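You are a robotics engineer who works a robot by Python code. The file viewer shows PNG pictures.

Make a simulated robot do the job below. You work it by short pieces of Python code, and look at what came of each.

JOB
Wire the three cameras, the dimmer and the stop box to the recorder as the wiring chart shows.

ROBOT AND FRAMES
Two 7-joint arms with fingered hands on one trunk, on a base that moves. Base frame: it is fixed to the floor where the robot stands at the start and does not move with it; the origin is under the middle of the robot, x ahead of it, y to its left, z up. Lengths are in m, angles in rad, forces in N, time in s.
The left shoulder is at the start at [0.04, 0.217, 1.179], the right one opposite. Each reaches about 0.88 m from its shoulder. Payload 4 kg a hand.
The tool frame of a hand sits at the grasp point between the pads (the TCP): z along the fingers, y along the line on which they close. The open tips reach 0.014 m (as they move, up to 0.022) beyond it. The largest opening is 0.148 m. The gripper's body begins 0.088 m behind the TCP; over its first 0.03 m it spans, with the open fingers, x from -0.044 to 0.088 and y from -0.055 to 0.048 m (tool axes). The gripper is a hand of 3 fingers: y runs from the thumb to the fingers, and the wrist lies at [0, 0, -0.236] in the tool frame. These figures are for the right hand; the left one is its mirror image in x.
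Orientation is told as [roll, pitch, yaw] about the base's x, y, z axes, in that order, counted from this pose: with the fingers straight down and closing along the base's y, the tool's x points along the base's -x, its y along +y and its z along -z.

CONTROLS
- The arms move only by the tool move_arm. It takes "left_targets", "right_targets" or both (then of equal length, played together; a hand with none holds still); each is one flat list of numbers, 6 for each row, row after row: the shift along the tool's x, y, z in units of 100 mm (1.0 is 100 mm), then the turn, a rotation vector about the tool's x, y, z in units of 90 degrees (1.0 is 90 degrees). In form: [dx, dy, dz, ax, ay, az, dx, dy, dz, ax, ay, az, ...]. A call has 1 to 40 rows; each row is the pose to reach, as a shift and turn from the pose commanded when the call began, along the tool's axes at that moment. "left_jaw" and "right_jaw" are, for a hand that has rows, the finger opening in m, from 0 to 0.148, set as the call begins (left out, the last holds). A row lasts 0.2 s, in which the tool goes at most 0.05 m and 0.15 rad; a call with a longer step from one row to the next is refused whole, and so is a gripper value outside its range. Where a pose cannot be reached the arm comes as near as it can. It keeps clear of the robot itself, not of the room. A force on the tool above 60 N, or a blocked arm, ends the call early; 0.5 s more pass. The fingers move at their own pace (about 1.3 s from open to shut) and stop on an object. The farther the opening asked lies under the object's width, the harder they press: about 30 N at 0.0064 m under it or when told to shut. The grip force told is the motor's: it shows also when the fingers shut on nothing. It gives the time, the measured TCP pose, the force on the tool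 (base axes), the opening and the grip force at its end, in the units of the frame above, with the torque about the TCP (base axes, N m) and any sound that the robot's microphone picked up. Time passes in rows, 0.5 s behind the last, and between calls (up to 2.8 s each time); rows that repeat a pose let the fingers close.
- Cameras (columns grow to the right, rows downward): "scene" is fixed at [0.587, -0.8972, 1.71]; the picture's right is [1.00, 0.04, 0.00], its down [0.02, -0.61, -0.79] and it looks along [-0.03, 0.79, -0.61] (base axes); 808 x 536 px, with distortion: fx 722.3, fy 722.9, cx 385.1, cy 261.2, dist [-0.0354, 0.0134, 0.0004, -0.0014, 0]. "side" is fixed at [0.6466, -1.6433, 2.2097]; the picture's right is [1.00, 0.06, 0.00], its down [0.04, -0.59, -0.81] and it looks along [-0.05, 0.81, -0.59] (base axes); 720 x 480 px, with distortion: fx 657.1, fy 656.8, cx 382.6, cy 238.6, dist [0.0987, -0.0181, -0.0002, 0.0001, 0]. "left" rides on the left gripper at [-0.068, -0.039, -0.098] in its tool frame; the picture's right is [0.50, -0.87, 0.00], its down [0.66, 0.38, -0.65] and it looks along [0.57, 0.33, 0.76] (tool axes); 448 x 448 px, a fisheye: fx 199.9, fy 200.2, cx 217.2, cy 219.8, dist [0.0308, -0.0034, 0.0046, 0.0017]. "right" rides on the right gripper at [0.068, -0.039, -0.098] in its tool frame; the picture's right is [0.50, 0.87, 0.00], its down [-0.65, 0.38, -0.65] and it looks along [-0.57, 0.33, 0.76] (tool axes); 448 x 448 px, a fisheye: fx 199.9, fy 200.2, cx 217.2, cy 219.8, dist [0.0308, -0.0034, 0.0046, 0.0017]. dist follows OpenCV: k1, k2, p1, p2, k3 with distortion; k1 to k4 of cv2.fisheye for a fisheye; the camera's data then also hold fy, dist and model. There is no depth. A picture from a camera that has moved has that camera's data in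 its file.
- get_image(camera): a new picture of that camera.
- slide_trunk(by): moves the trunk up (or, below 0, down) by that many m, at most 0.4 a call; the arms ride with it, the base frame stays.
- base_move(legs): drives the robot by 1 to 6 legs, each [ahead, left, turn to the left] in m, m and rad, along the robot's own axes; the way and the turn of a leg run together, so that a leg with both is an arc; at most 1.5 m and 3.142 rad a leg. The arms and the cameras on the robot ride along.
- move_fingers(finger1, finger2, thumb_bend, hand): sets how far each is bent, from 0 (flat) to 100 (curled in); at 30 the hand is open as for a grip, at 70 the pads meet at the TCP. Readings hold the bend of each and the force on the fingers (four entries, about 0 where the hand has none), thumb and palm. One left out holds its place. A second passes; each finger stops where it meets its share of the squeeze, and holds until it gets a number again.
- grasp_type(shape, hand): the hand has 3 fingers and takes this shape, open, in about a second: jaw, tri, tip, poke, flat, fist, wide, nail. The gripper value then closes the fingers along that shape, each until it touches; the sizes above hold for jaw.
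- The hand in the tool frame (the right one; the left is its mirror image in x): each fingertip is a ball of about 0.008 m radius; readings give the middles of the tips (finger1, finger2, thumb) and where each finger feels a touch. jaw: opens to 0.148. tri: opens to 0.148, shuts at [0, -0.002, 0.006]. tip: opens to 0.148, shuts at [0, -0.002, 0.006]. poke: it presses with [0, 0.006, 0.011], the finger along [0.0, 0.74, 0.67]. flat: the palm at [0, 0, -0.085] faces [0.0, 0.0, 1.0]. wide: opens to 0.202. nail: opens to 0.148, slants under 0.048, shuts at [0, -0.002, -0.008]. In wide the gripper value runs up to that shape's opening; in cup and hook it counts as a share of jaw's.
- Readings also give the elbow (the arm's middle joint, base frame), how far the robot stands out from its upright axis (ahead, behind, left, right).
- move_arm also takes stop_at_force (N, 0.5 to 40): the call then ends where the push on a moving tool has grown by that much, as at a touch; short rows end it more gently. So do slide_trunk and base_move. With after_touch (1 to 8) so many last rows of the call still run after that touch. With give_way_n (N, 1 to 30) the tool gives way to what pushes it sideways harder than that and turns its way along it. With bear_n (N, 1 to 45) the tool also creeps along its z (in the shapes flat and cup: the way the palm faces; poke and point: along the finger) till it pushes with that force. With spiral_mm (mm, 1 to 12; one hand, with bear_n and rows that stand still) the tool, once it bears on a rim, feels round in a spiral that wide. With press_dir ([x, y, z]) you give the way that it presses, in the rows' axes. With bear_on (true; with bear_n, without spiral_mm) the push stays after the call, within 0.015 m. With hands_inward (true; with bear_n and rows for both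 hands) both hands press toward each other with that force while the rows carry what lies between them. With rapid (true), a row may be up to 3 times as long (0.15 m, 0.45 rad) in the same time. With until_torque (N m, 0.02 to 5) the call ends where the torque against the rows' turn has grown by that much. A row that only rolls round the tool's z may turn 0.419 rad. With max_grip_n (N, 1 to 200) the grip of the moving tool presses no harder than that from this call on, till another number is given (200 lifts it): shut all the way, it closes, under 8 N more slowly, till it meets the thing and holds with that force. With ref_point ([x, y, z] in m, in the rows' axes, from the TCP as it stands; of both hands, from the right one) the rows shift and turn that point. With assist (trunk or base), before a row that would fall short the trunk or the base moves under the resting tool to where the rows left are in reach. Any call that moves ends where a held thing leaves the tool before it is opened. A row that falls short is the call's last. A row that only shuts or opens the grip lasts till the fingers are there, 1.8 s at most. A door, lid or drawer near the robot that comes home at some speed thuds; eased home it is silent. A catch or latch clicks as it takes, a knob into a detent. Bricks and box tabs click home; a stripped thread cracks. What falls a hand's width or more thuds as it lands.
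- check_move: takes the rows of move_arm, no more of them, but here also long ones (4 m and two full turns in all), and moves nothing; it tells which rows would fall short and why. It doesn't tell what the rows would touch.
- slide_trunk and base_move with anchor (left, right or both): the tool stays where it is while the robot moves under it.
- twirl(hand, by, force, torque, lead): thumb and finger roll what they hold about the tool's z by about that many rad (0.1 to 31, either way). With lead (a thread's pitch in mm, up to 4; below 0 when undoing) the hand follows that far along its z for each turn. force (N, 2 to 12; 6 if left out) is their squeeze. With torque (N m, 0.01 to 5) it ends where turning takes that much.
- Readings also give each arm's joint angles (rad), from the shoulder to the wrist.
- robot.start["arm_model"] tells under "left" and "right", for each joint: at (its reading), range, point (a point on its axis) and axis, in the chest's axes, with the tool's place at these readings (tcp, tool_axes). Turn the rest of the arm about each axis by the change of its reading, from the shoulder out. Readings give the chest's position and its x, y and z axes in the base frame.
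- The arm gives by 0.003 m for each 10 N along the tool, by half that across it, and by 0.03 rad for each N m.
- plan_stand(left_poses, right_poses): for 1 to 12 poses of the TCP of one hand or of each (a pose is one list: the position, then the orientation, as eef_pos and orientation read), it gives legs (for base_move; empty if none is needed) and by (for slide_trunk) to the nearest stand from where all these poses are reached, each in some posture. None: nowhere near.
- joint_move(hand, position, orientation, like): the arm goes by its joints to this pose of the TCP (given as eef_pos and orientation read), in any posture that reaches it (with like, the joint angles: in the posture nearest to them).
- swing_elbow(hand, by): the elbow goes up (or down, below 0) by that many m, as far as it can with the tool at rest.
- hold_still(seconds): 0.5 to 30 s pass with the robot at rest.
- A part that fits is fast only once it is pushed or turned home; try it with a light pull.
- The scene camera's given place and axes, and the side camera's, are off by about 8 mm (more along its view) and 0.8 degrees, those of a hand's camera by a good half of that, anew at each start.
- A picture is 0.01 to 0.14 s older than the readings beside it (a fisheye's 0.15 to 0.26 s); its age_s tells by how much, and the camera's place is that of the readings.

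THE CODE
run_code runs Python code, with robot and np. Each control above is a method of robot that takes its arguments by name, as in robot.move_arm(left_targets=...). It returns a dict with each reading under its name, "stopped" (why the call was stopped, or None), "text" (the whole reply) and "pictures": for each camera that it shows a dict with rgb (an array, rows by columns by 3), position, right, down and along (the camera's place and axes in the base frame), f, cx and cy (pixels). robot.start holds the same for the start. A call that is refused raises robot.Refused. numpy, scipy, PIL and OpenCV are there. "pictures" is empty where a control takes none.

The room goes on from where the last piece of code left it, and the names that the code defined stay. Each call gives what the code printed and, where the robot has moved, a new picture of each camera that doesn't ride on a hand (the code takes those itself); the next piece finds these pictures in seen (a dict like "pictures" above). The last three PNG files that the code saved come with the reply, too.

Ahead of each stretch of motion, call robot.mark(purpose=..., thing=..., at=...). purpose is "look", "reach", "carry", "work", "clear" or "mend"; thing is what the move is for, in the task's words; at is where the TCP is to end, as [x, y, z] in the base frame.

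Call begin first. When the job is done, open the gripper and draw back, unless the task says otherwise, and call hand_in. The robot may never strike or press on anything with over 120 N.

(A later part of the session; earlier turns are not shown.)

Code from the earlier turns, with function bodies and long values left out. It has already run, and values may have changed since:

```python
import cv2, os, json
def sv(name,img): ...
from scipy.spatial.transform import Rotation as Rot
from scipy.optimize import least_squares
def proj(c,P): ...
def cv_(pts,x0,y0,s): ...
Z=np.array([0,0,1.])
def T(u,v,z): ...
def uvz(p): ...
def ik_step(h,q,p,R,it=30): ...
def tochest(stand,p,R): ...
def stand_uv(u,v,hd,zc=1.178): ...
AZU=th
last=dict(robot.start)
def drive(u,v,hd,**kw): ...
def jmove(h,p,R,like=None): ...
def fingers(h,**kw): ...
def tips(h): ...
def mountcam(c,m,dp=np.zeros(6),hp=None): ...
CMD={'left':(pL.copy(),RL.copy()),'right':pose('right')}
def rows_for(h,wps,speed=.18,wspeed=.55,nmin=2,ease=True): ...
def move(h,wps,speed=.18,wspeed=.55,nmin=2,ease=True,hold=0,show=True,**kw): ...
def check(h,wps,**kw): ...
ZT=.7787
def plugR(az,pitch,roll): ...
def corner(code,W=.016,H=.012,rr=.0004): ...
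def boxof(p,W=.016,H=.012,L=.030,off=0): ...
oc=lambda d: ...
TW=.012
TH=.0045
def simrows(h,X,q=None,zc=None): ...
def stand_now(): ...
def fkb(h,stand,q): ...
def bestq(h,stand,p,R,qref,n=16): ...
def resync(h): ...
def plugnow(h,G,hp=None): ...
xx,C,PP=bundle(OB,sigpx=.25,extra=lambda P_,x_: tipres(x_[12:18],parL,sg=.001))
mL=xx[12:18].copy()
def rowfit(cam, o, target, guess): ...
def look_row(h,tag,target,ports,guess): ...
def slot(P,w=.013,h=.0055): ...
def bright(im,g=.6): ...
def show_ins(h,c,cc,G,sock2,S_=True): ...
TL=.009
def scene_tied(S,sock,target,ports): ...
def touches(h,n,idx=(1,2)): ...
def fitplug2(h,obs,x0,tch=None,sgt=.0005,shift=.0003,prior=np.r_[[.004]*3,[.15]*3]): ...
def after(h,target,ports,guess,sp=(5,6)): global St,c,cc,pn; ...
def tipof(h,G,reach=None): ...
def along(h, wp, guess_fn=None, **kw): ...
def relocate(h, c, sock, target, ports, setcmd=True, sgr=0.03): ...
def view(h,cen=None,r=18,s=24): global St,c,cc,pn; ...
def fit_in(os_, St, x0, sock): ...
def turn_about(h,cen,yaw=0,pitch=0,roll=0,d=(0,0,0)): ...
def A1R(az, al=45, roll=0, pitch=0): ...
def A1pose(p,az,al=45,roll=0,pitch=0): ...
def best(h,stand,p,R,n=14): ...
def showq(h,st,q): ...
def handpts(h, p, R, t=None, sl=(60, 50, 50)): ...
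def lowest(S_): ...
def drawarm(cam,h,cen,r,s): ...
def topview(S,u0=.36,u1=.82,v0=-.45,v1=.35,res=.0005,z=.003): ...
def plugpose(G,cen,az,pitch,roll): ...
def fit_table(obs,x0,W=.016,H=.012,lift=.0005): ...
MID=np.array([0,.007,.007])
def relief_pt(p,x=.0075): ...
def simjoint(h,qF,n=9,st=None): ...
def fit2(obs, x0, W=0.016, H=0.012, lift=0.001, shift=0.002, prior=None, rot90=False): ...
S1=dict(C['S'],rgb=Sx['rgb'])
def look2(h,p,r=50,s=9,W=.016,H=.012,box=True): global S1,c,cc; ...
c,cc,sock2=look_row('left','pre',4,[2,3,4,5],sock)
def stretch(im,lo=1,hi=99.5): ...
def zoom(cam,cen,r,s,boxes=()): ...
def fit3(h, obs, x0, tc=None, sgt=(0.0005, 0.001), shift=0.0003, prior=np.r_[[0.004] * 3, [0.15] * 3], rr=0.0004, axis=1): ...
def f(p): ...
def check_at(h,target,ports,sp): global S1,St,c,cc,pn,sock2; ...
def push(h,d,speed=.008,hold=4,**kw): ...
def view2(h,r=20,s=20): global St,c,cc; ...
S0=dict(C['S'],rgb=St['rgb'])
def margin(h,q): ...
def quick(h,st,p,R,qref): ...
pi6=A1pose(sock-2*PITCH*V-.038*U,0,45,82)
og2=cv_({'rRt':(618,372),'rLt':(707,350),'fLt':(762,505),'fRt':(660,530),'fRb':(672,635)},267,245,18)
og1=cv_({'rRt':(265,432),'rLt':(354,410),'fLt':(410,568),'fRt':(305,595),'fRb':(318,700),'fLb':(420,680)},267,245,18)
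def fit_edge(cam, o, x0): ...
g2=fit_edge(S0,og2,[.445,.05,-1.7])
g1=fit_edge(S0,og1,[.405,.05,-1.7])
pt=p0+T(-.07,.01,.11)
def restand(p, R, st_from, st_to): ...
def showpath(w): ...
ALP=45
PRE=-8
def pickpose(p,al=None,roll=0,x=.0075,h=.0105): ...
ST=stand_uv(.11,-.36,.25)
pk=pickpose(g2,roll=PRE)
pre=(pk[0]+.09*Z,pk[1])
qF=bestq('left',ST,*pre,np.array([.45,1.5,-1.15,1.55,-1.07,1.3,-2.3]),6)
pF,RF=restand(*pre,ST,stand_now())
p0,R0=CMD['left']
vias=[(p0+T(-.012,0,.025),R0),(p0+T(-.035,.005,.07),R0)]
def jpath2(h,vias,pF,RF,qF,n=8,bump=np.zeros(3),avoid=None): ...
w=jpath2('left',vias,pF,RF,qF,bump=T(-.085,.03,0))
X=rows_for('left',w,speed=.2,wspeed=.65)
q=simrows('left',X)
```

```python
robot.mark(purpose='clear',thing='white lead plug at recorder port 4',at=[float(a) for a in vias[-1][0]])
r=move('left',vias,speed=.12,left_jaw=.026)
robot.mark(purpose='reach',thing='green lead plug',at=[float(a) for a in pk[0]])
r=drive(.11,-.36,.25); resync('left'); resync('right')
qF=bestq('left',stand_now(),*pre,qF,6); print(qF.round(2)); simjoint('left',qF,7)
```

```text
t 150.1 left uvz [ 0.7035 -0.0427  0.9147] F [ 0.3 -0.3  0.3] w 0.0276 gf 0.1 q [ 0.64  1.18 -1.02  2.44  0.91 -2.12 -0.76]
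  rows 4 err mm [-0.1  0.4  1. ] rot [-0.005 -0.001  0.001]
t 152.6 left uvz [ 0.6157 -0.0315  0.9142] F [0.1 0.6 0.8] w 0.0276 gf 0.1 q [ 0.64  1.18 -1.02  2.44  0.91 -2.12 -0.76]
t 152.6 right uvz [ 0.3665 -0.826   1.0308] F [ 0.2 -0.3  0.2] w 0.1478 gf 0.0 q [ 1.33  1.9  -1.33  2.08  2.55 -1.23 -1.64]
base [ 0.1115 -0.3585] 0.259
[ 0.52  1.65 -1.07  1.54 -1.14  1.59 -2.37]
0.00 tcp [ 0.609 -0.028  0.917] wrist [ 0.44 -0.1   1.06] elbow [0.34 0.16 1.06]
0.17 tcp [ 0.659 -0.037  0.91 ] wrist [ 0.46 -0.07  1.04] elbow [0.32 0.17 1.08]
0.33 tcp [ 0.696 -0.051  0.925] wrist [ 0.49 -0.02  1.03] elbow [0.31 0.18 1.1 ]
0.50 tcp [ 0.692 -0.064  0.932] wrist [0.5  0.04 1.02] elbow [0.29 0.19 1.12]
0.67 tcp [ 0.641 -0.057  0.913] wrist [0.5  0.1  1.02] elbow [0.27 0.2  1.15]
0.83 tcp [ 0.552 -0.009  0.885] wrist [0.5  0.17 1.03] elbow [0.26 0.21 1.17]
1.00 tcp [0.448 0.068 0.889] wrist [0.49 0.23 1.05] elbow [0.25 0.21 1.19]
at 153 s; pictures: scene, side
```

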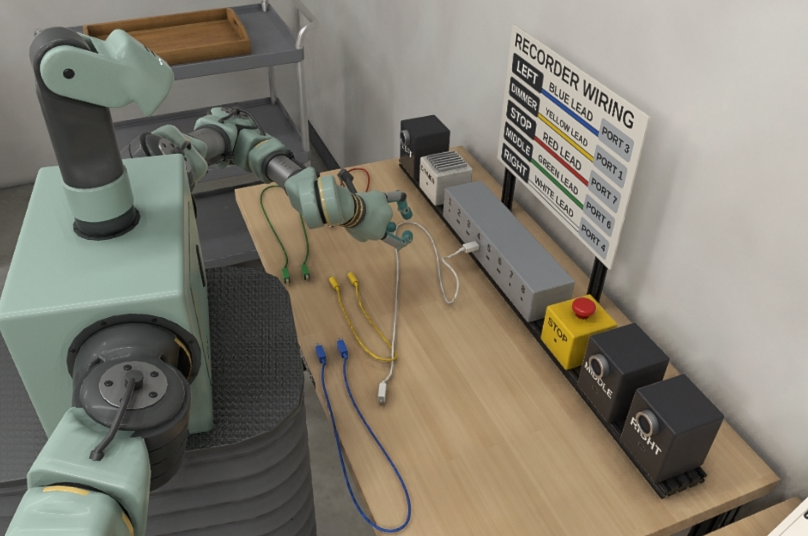

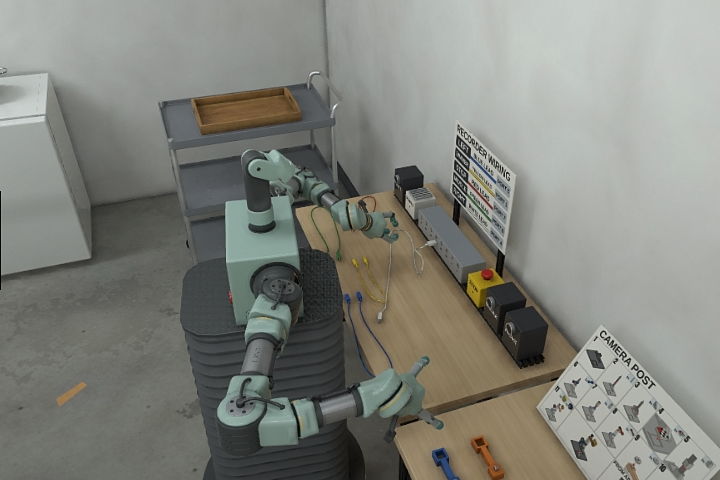

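```python
print('g2',uvz(g2[:3]),np.degrees(g2[3:]-[AZU,0,0]))
print('g1',uvz(g1[:3]),np.degrees(g1[3:]-[AZU,0,0]))
print('pk',uvz(pk[0]),'pre',uvz(pre[0]),qF,ALP,PRE,MID,TL,TW,TH)
print(uvz(CMD['left'][0]))
Sx=robot.get_image(camera='scene')['pictures']['scene']; S0=dict(C['S'],rgb=Sx['rgb'])
sv('a.png',cv2.resize(Sx['rgb'],None,fx=2,fy=2,interpolation=cv2.INTER_CUBIC))
sv('b.png',topview(S0,v0=-.65,v1=.42,res=.0007))
```

```text
g2 [0.4443 0.0461 0.7867] [-95.4244   0.       0.    ]
g1 [0.4046 0.0495 0.7867] [-94.6521   0.       0.    ]
pk [0.4478 0.0684 0.799 ] pre [0.4478 0.0684 0.889 ] [ 0.5226  1.6503 -1.0684  1.5362 -1.139   1.5925 -2.3698] 45 -8 [0.    0.007 0.007] 0.009 0.012 0.0045
[ 0.6155 -0.0324  0.9133]
at 153 s; pictures: a.png, b.png
```

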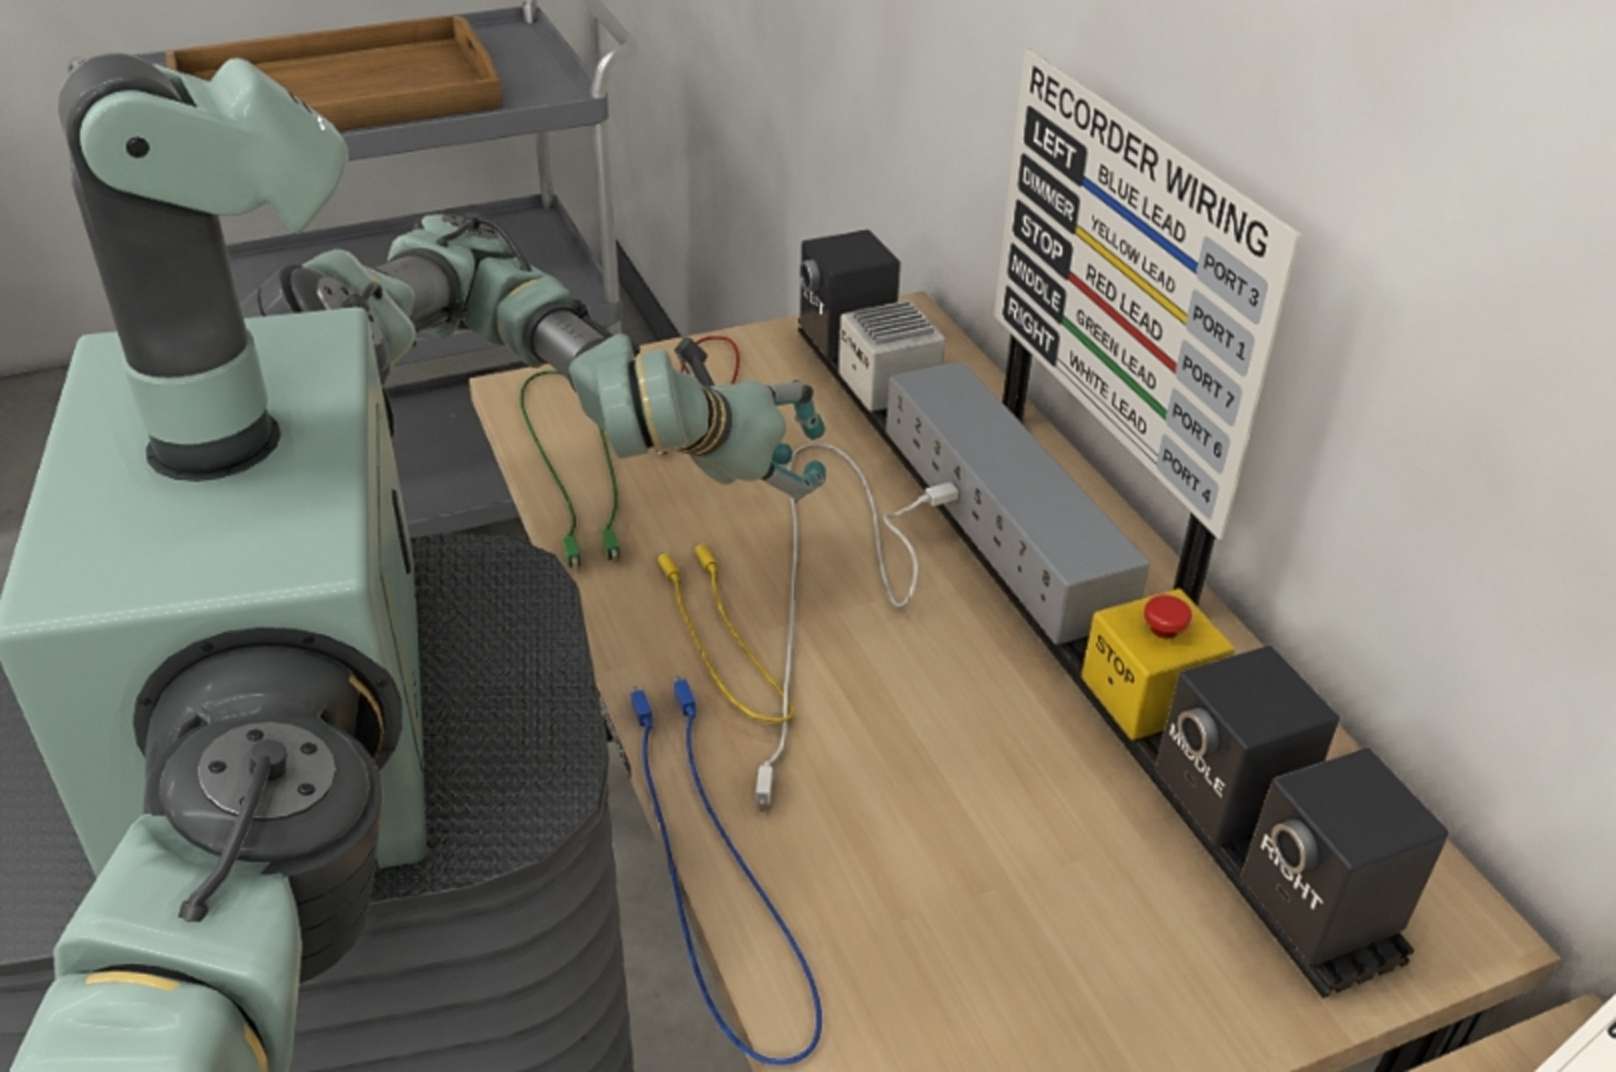

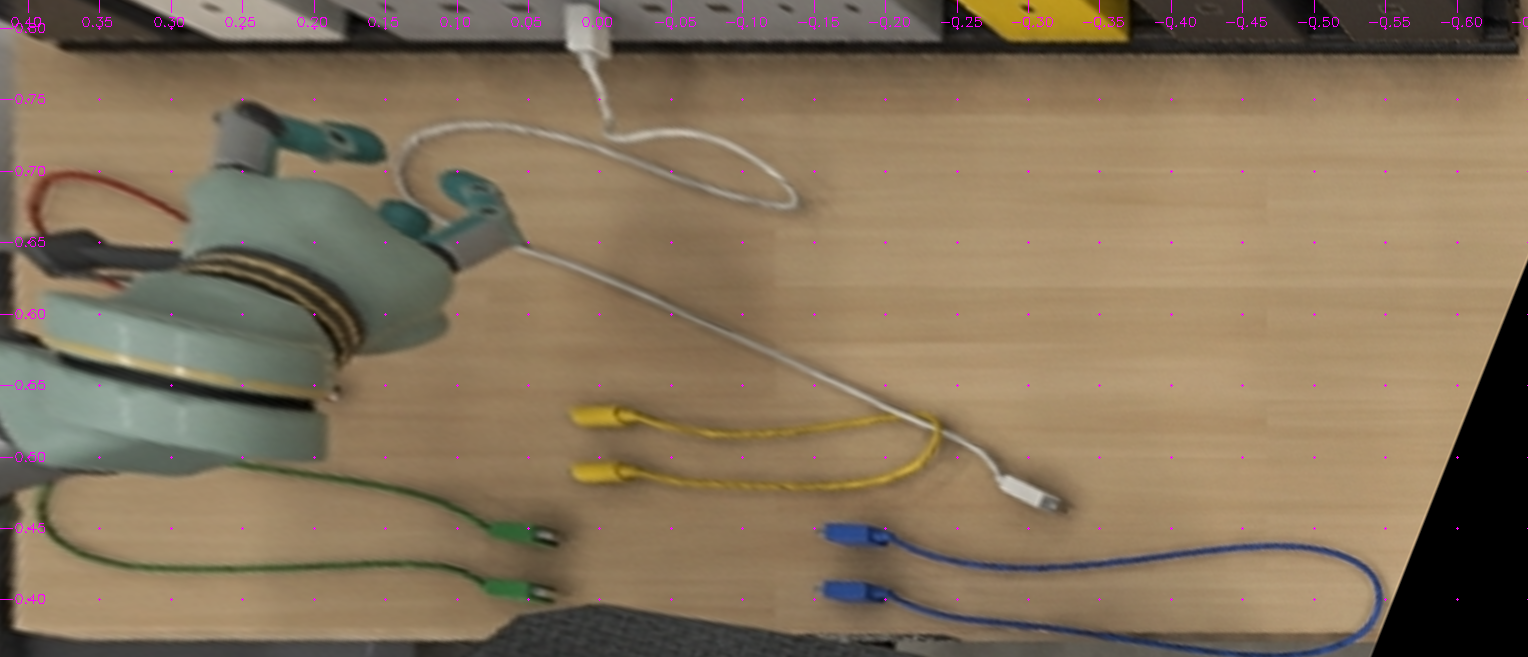

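```python
robot.mark(purpose='reach',thing='green lead plug',at=[float(a) for a in pk[0]])
r=jmove('left',*pre,like=qF); CMD['left']=pre
print(r['text'][:400])
r=move('left',[(pk[0]+.028*Z,pk[1])],speed=.09,hold=3,left_jaw=.021)
tips('left')
look2('left',g2,W=.012,H=.016)
sv('b.png',cv2.resize(c['rgb'],None,fx=2,fy=2,interpolation=cv2.INTER_CUBIC))
```

```text
t 158.9 left uvz [0.4479 0.0683 0.8884] F [-1.  -0.6 -0.3] w 0.0276 gf 0.1 q [ 0.46  1.68 -1.03  1.56 -1.1   1.56 -2.38]
clock: 158.9
left_eef_pos: [0.3833, 0.2416, 0.8884]
left_orientation: [-0.781, 0.14, 0.314]
left_contact_force: [-0.7, -1.0, -0.3]
left_torque: [0.02, 0.01, 0.0]
left_grip_width: 0.0276
left_gripper_force: 0.1
left_shape: jaw
left_bend: [63.0, 63.0, 62.0]
left_finger forces: [0.1, 0.0, 0.0, 0.0, 0.0, 0.0]
left_fingertips: [[-0.0187, 0.01, 0.0059], [0.0186, 0.0106, 0.0063], [0.0, -0.0212, 0.0063]]

t 160.3 left uvz [0.4488 0.0693 0.8256] F [0.9 0.7 0. ] w 0.0209 gf 0.1 q [ 0.41  1.57 -1.07  1.46 -1.1   1.49 -2.44]
  rows 7 err mm [ 1.   0.9 -1.4] rot [ 0.004  0.002 -0.003]
bend [65.0, 65.0, 64.0] rho [0.0185 0.0184 0.0186] z [0.006  0.0057 0.0057] ff [0.1, 0.0, 0.0, 0.0, 0.0, 0.0] w 0.0209 gf 0.1 {'left_touch': [[-0.0018, 0.0074, 0.0057], [0.0043, 0.0058, 0.0085], None]}
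crop origin 136 140 scale 9 size 900 
crop origin 274 239 scale 15 size 900
at 160 s; pictures: scene, side, a.png, b.png
```

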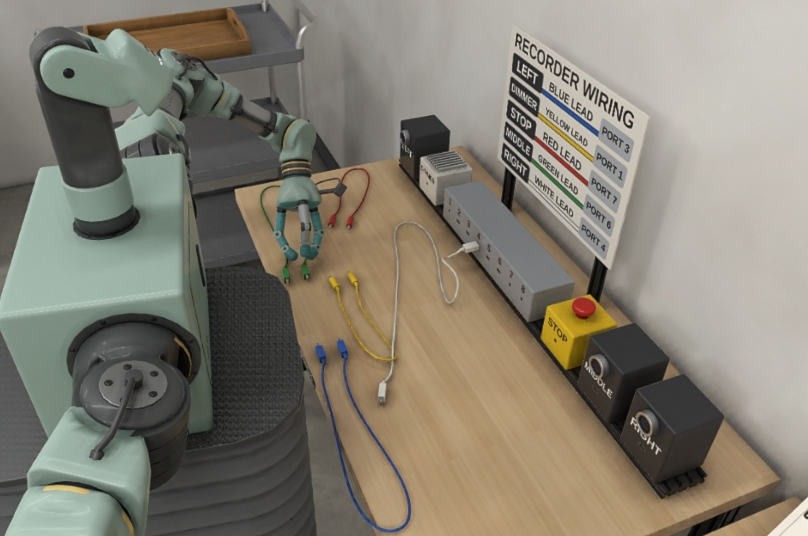

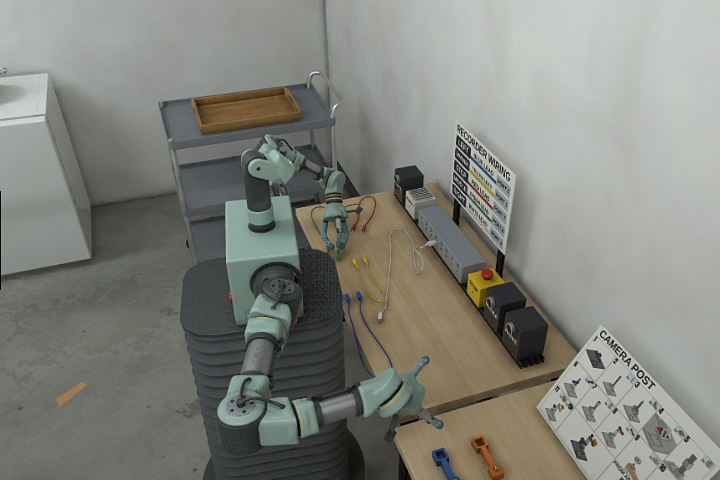

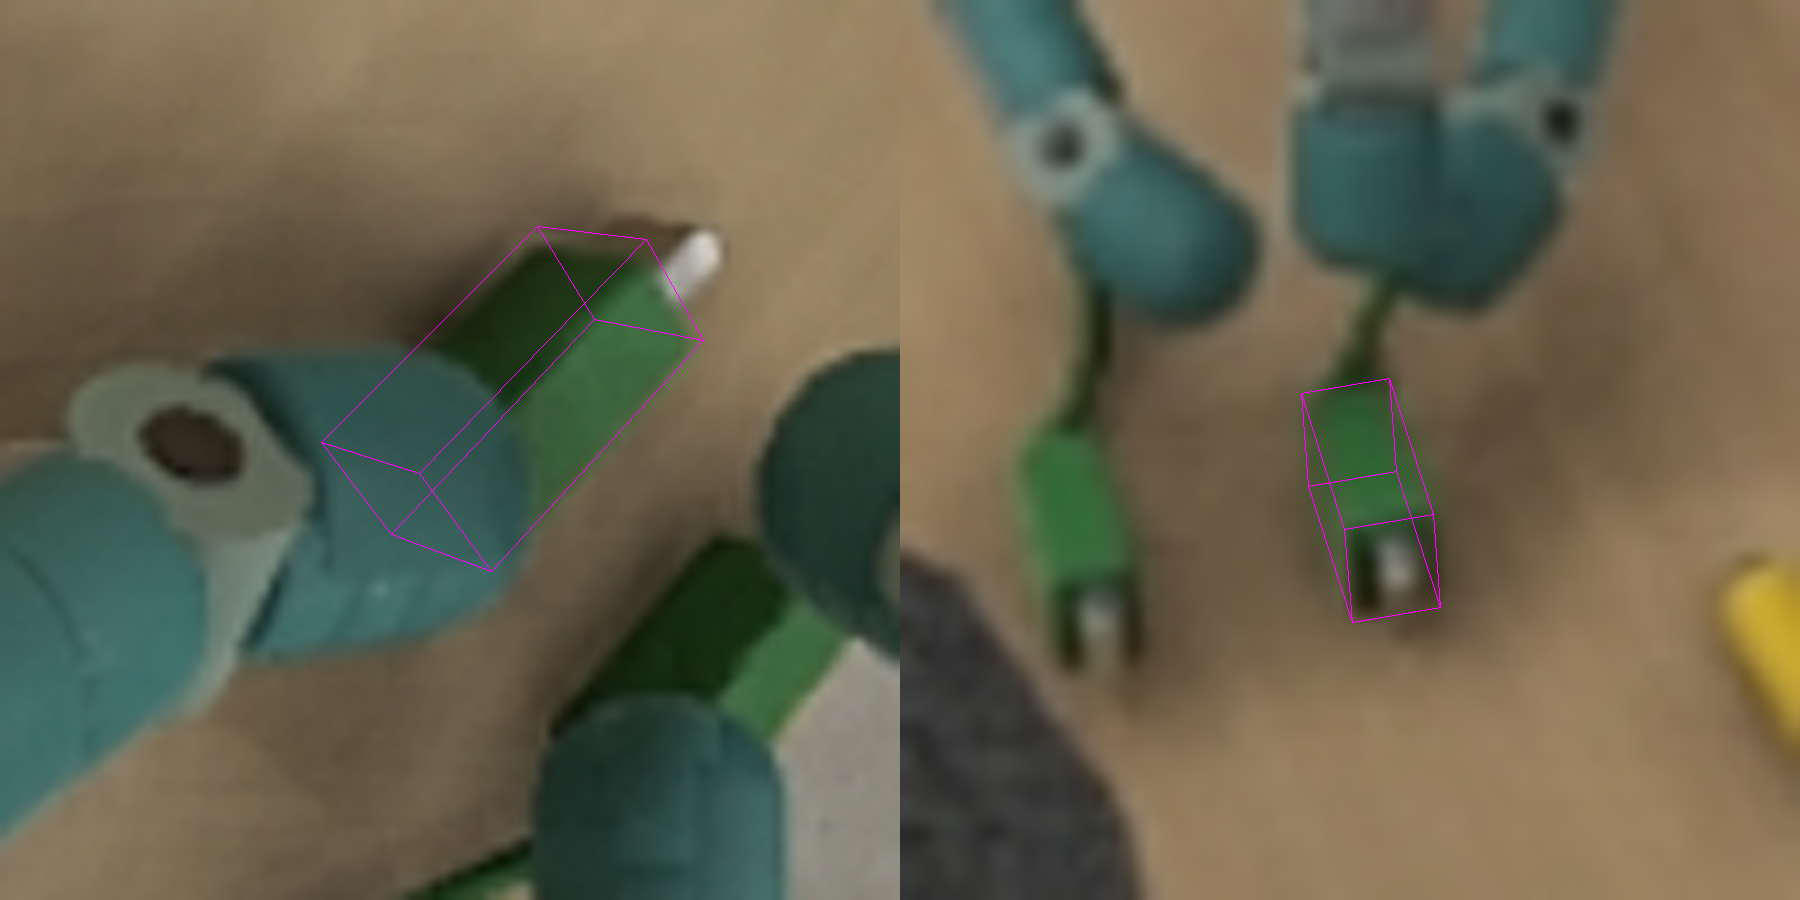

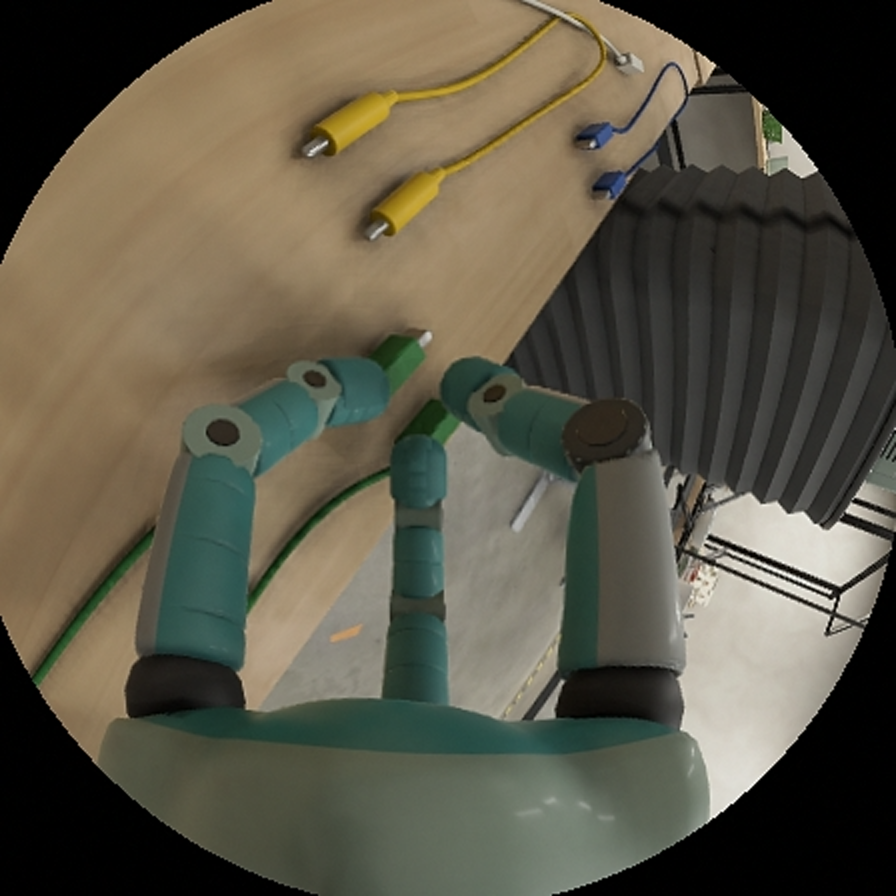

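```python
cen=g2[:3]+.010*plugR(*g2[3:6])[:,0]
sv('a.png',np.hstack([zoom(cc,cen,22,20),zoom(S1,g2[:3],22,20)]))
S_=handpts('left',*pk)
print(lowest(S_))
def boxdist(x,p,W,H,L=.03):
    d=np.abs((x-p[:3])@plugR(*p[3:6]))-np.array([L/2,W/2,H/2]); return np.linalg.norm(np.maximum(d,0))+min(d.max(),0)
print('to g1',[round((boxdist(x,g1,.012,.016)-r)*1000) for x,r in S_])
print('to g2',[round((boxdist(x,g2,.012,.016)-r)*1000) for x,r in S_])
print([(((x-g2[:3])@plugR(*g2[3:6]))*1000).round(1).tolist() for x,r in S_])
```

```text
crop origin 179 153 scale 20 size 880 
crop origin 283 250 scale 20 size 880 
[ 20.  39.  67.  92.   2.   7.  24.  57.  -4.  -2.  13.  48.  50. 141.  86.]
to g1 [30, 41, 65, 96, 10, 15, 45, 85, 43, 58, 84, 105, 80, 205, 136]
to g2 [4, 23, 51, 85, 6, 24, 54, 86, 5, 24, 54, 85, 71, 199, 108]
[[-3.2, 3.4, 21.5], [0.2, 6.2, 41.6], [-16.4, 9.5, 70.3], [-55.7, 13.5, 98.4], [-24.8, -17.8, 3.1], [-40.3, -29.5, 10.1], [-66.8, -39.7, 27.5], [-96.0, -24.7, 63.1], [-24.7, 17.2, -2.2], [-40.2, 30.3, 1.3], [-66.6, 44.7, 15.7], [-96.0, 40.5, 53.9], [-100.3, 12.2, 89.3], [-189.4, 24.6, 177.6], [-62.7, 83.4, 98.3]]
at 160 s; pictures: a.png
```

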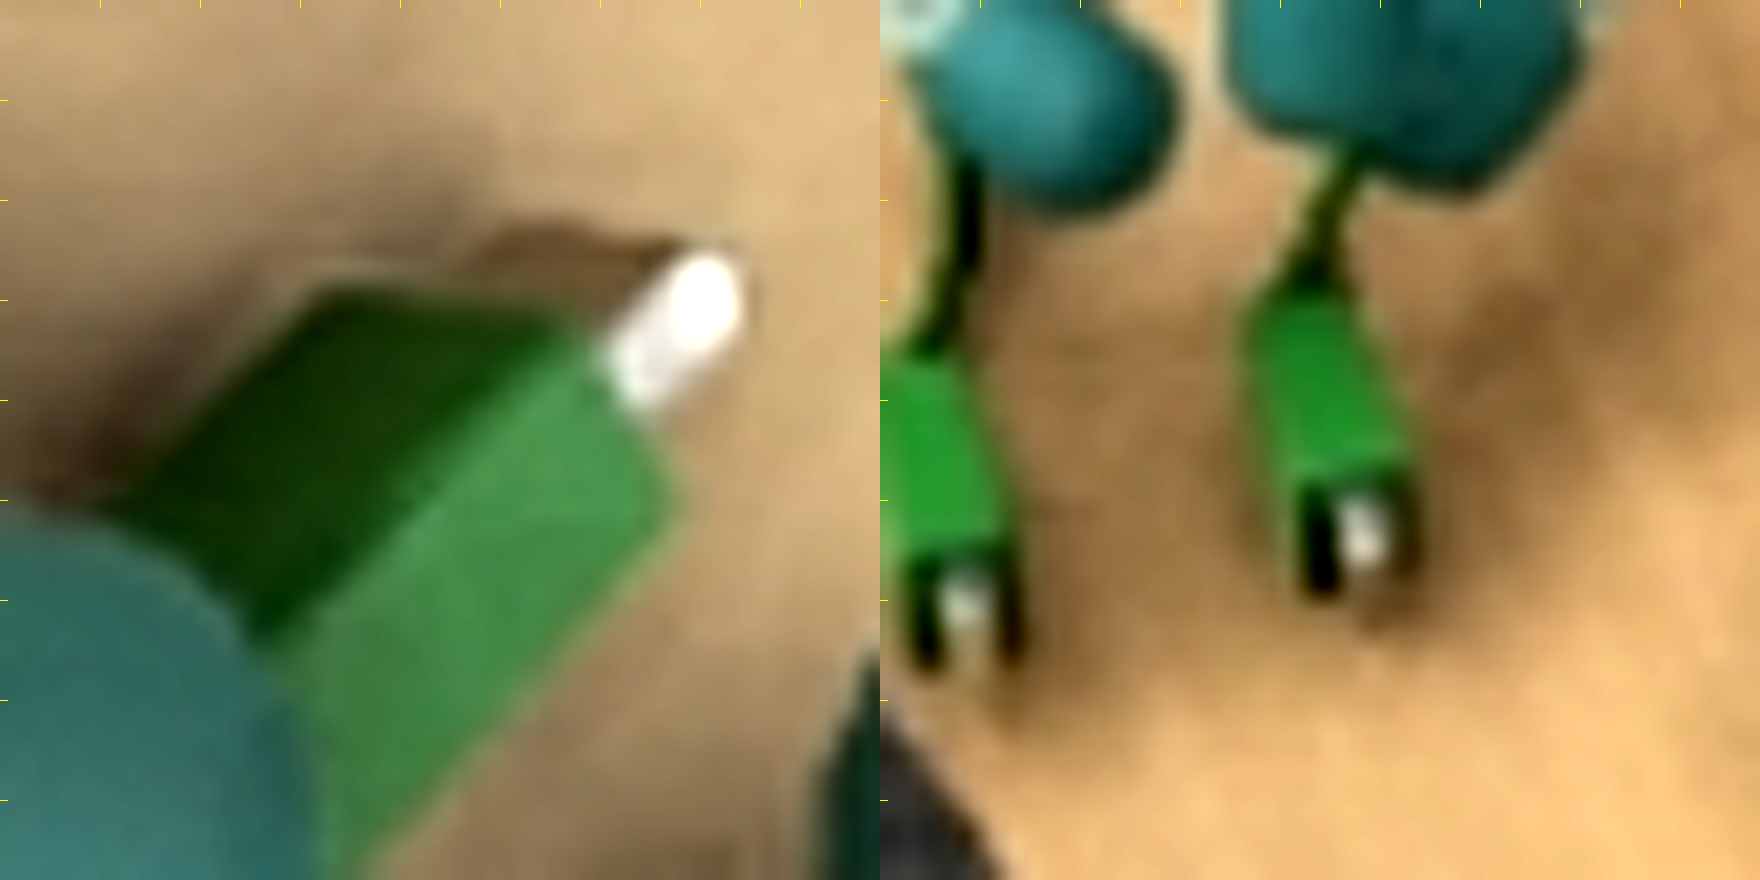

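```python
oh=cv_({'fLb':(325,285),'fLt':(565,322),'fRt':(682,505),'TLt':(690,250),'TRt':(748,318),'TLb':(520,220)},179,153,20)
os_=cv_({'rRt':(363,305),'rLt':(458,292),'fRt':(415,482),'fLt':(530,462),'fRb':(423,600),'fLb':(538,578)},283,250,20)
g2n=fit2([(cc,oh,.35),(S1,os_,.5)],g2,W=.012,H=.016,prior=np.r_[[.004]*3,.08,.02,.02],lift=.001)
ccm=mountcam(c,mL)
g2m=fit2([(ccm,oh,.35),(S1,os_,.5)],g2,W=.012,H=.016,prior=np.r_[[.004]*3,.08,.02,.02],lift=.001)
print(uvz(ccm['tcp']-CMD['left'][0])*1000, Rot.from_matrix(ccm['R']@CMD['left'][1].T).as_rotvec())
sv('a.png',np.hstack([zoom(cc,cen,30,15,[boxof(g2n,.012,.016),boxof(g2n,.0045,.012,.009,.0195)]),zoom(S1,g2[:3],30,15,[boxof(g2n,.012,.016)])]))
```

```text
centre [0.4433 0.0472 0.7864] az -95.1 pitch -1.0 roll 0.4 rms 0.84 sd [0.4 0.6 0.8] [1.  0.8 0.8] shift [1.1 0.4 0.2]
centre [0.4442 0.0483 0.7859] az -95.1 pitch -1.1 roll 0.3 rms 0.90 sd [0.4 0.6 0.8] [1.  0.8 0.8] shift [ 0.5  0.  -0.2]
[ 0.2828  0.3896 -1.295 ] [ 0.0044  0.0004 -0.0029]
crop origin 171 145 scale 15 size 900 
crop origin 275 242 scale 15 size 900
at 160 s; pictures: a.png
```

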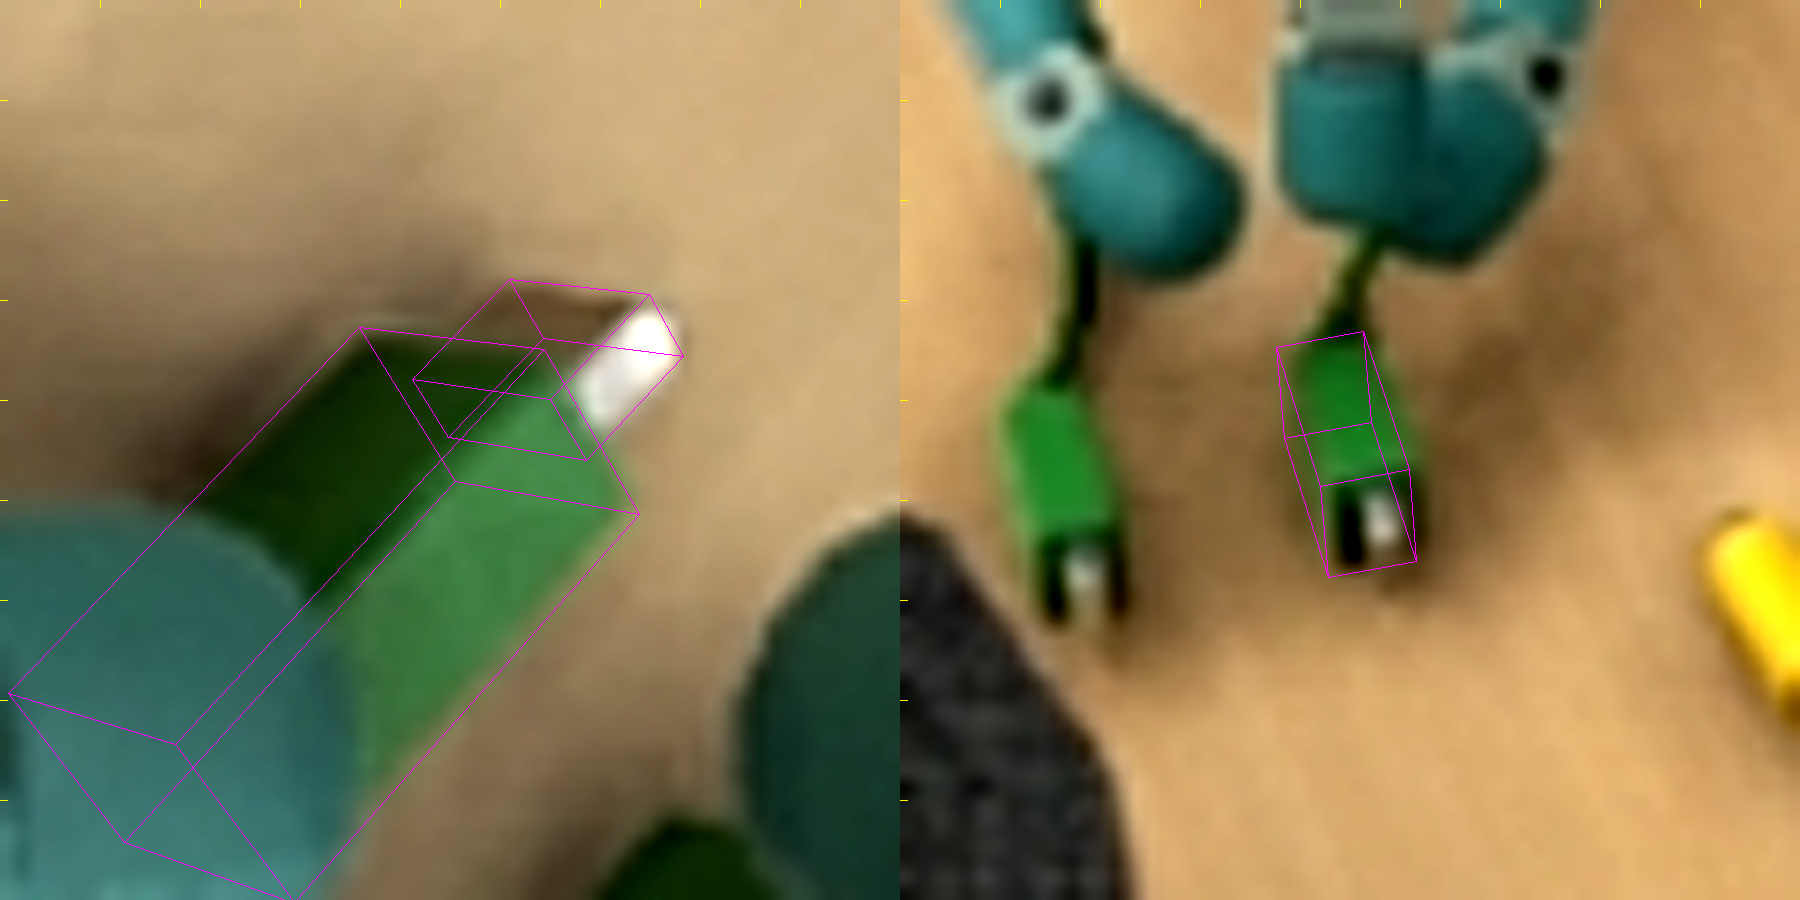

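```python
g2=np.r_[g2n[:3],g2n[3],0,0]
pk=pickpose(g2,roll=PRE,h=.012)
r=move('left',[(pk[0]+.007*Z,pk[1]),pk],speed=.025,hold=3)
tips('left'); print(last['left_fingertips'],uvz(last['left_torque']))
look2('left',g2,W=.012,H=.016)
```

```text
t 162.5 left uvz [0.4469 0.0699 0.8004] F [-0.3  0.9  1.6] w 0.0209 gf 0.0 q [ 0.38  1.52 -1.09  1.4  -1.09  1.46 -2.46]
  rows 9 err mm [ 0.3  0.4 -0.1] rot [ 0.003  0.    -0.   ]
bend [65.0, 64.0, 64.0] rho [0.0175 0.0184 0.0186] z [0.0057 0.0057 0.0057] ff [1.9, 0.0, 0.0, 0.0, 0.0, 0.0] w 0.0209 gf 0.0 {'left_touch': [[-0.0184, 0.0155, 0.0104], None, None]}
[[-0.0154, 0.0083, 0.0057], [0.0161, 0.009, 0.0057], [-0.0007, -0.0186, 0.0057]] [ 0.0127 -0.071   0.    ]
crop origin 157 146 scale 9 size 900 
crop origin 273 239 scale 15 size 900
at 163 s; pictures: scene, side, a.png
```

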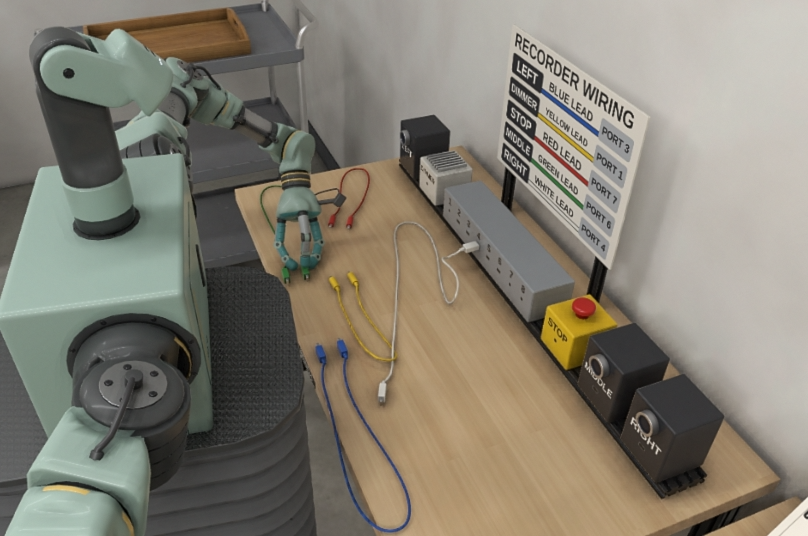

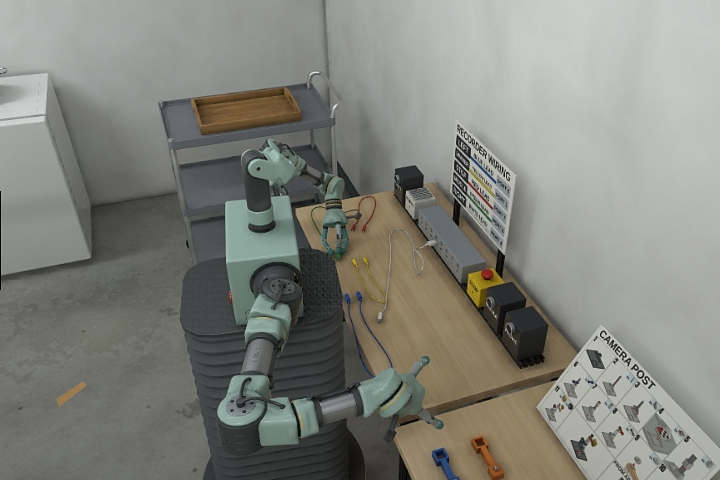

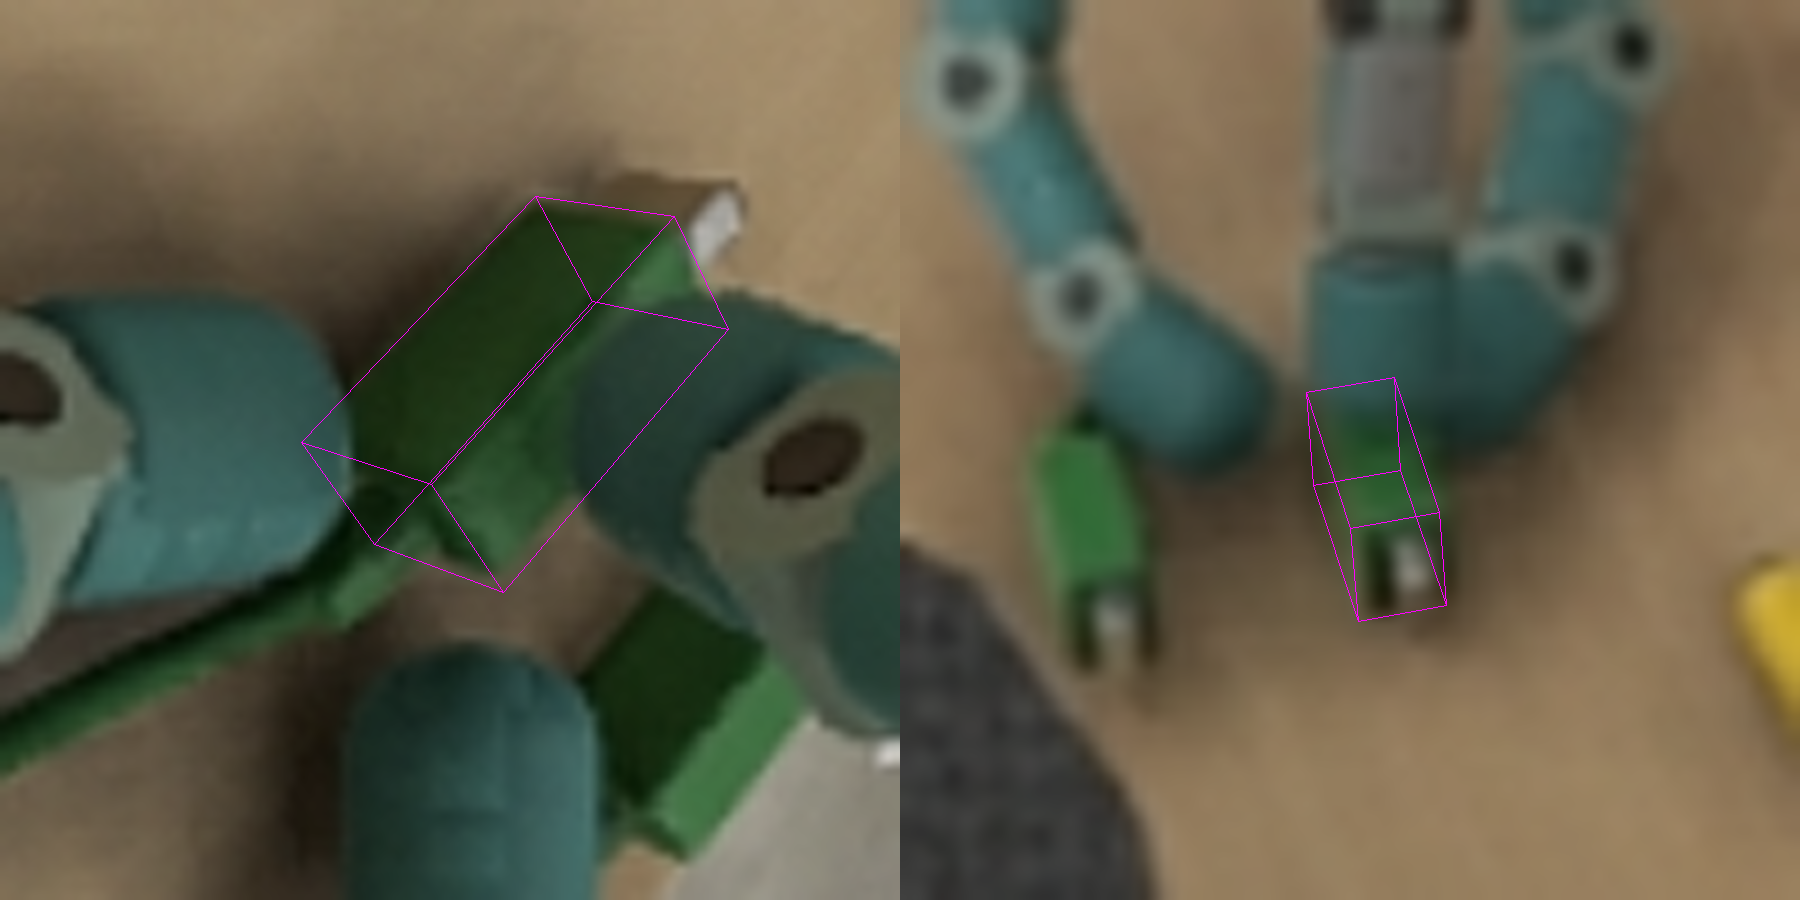

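```python
pt,Rt=CMD['left']; print('touch',uvz(pt+Rt@np.array(last['left_touch'][0])))
print([(((pt+Rt@np.array(t))-g2[:3])@plugR(*g2[3:6])*1000).round(1) for t in last['left_fingertips']])
r=push('left',(0,0,-1.5),hold=0)
r=fingers('left',finger1=74,finger2=74)
print(last['left_fingertips'],uvz(last['left_contact_force']))
pt,Rt=CMD['left']
print([(((pt+Rt@np.array(t))-g2[:3])@plugR(*g2[3:6])*1000).round(1) for t in last['left_fingertips']])
print([(((pt+Rt@np.array(t))-g2[:3])@plugR(*g2[3:6])*1000).round(1) for t in last['left_touch'] if t])
look2('left',g2,W=.012,H=.016)
```

```text
touch [0.4625 0.0717 0.7798]
[array([-24.3,  15.3,   2.2]), array([-24.8, -16. ,   6.1]), array([-5.3,  3.3, 23.1])]
t 163.2 left uvz [0.447  0.0697 0.8001] F [0.4 0.8 3.8] w 0.0211 gf 0.0 q [ 0.38  1.52 -1.09  1.4  -1.09  1.46 -2.46]
  rows 2 err mm [0.4 0.3 1.1] rot [ 0.005 -0.     0.002]
bend [65.0, 64.0, 64.0] rho [0.0169 0.0184 0.0186] z [0.0055 0.0057 0.0057] ff [3.7, 0.1, 0.0, 0.0, 0.0, 0.0] w 0.0211 gf 0.0 {'left_touch': [[-0.0182, 0.0147, 0.0103], None, None]}
torque [ 0.065 -0.05   0.02 ] [[-0.0146, 0.0086, 0.0055], [0.0161, 0.009, 0.0057], [-0.0007, -0.0186, 0.0057]]
bend [67.0, 73.0, 64.0] rho [0.0132 0.0036 0.0186] z [0.0059 0.0023 0.0057] ff [8.0, 12.1, 0.1, 0.1, 0.0, 0.0] w 0.0091 gf 9.8 {'left_touch': [[-0.0074, 0.004, 0.0085], [-0.0028, 0.0044, 0.0088], None]}
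[[-0.0131, 0.0016, 0.0059], [0.0017, 0.0032, 0.0023], [-0.0007, -0.0186, 0.0057]] [-0.3384  0.4748 -0.1   ]
[array([-19.5,  13.6,   5.6]), array([-23.1,  -0.8,   9. ]), array([-5.3,  3.3, 21.6])]
[array([-19.3,   7.5,   2.9]), array([-19.4,   2.9,   3. ])]
crop origin 159 146 scale 9 size 900 
crop origin 273 239 scale 15 size 900
at 165 s; pictures: scene, side, a.png
```

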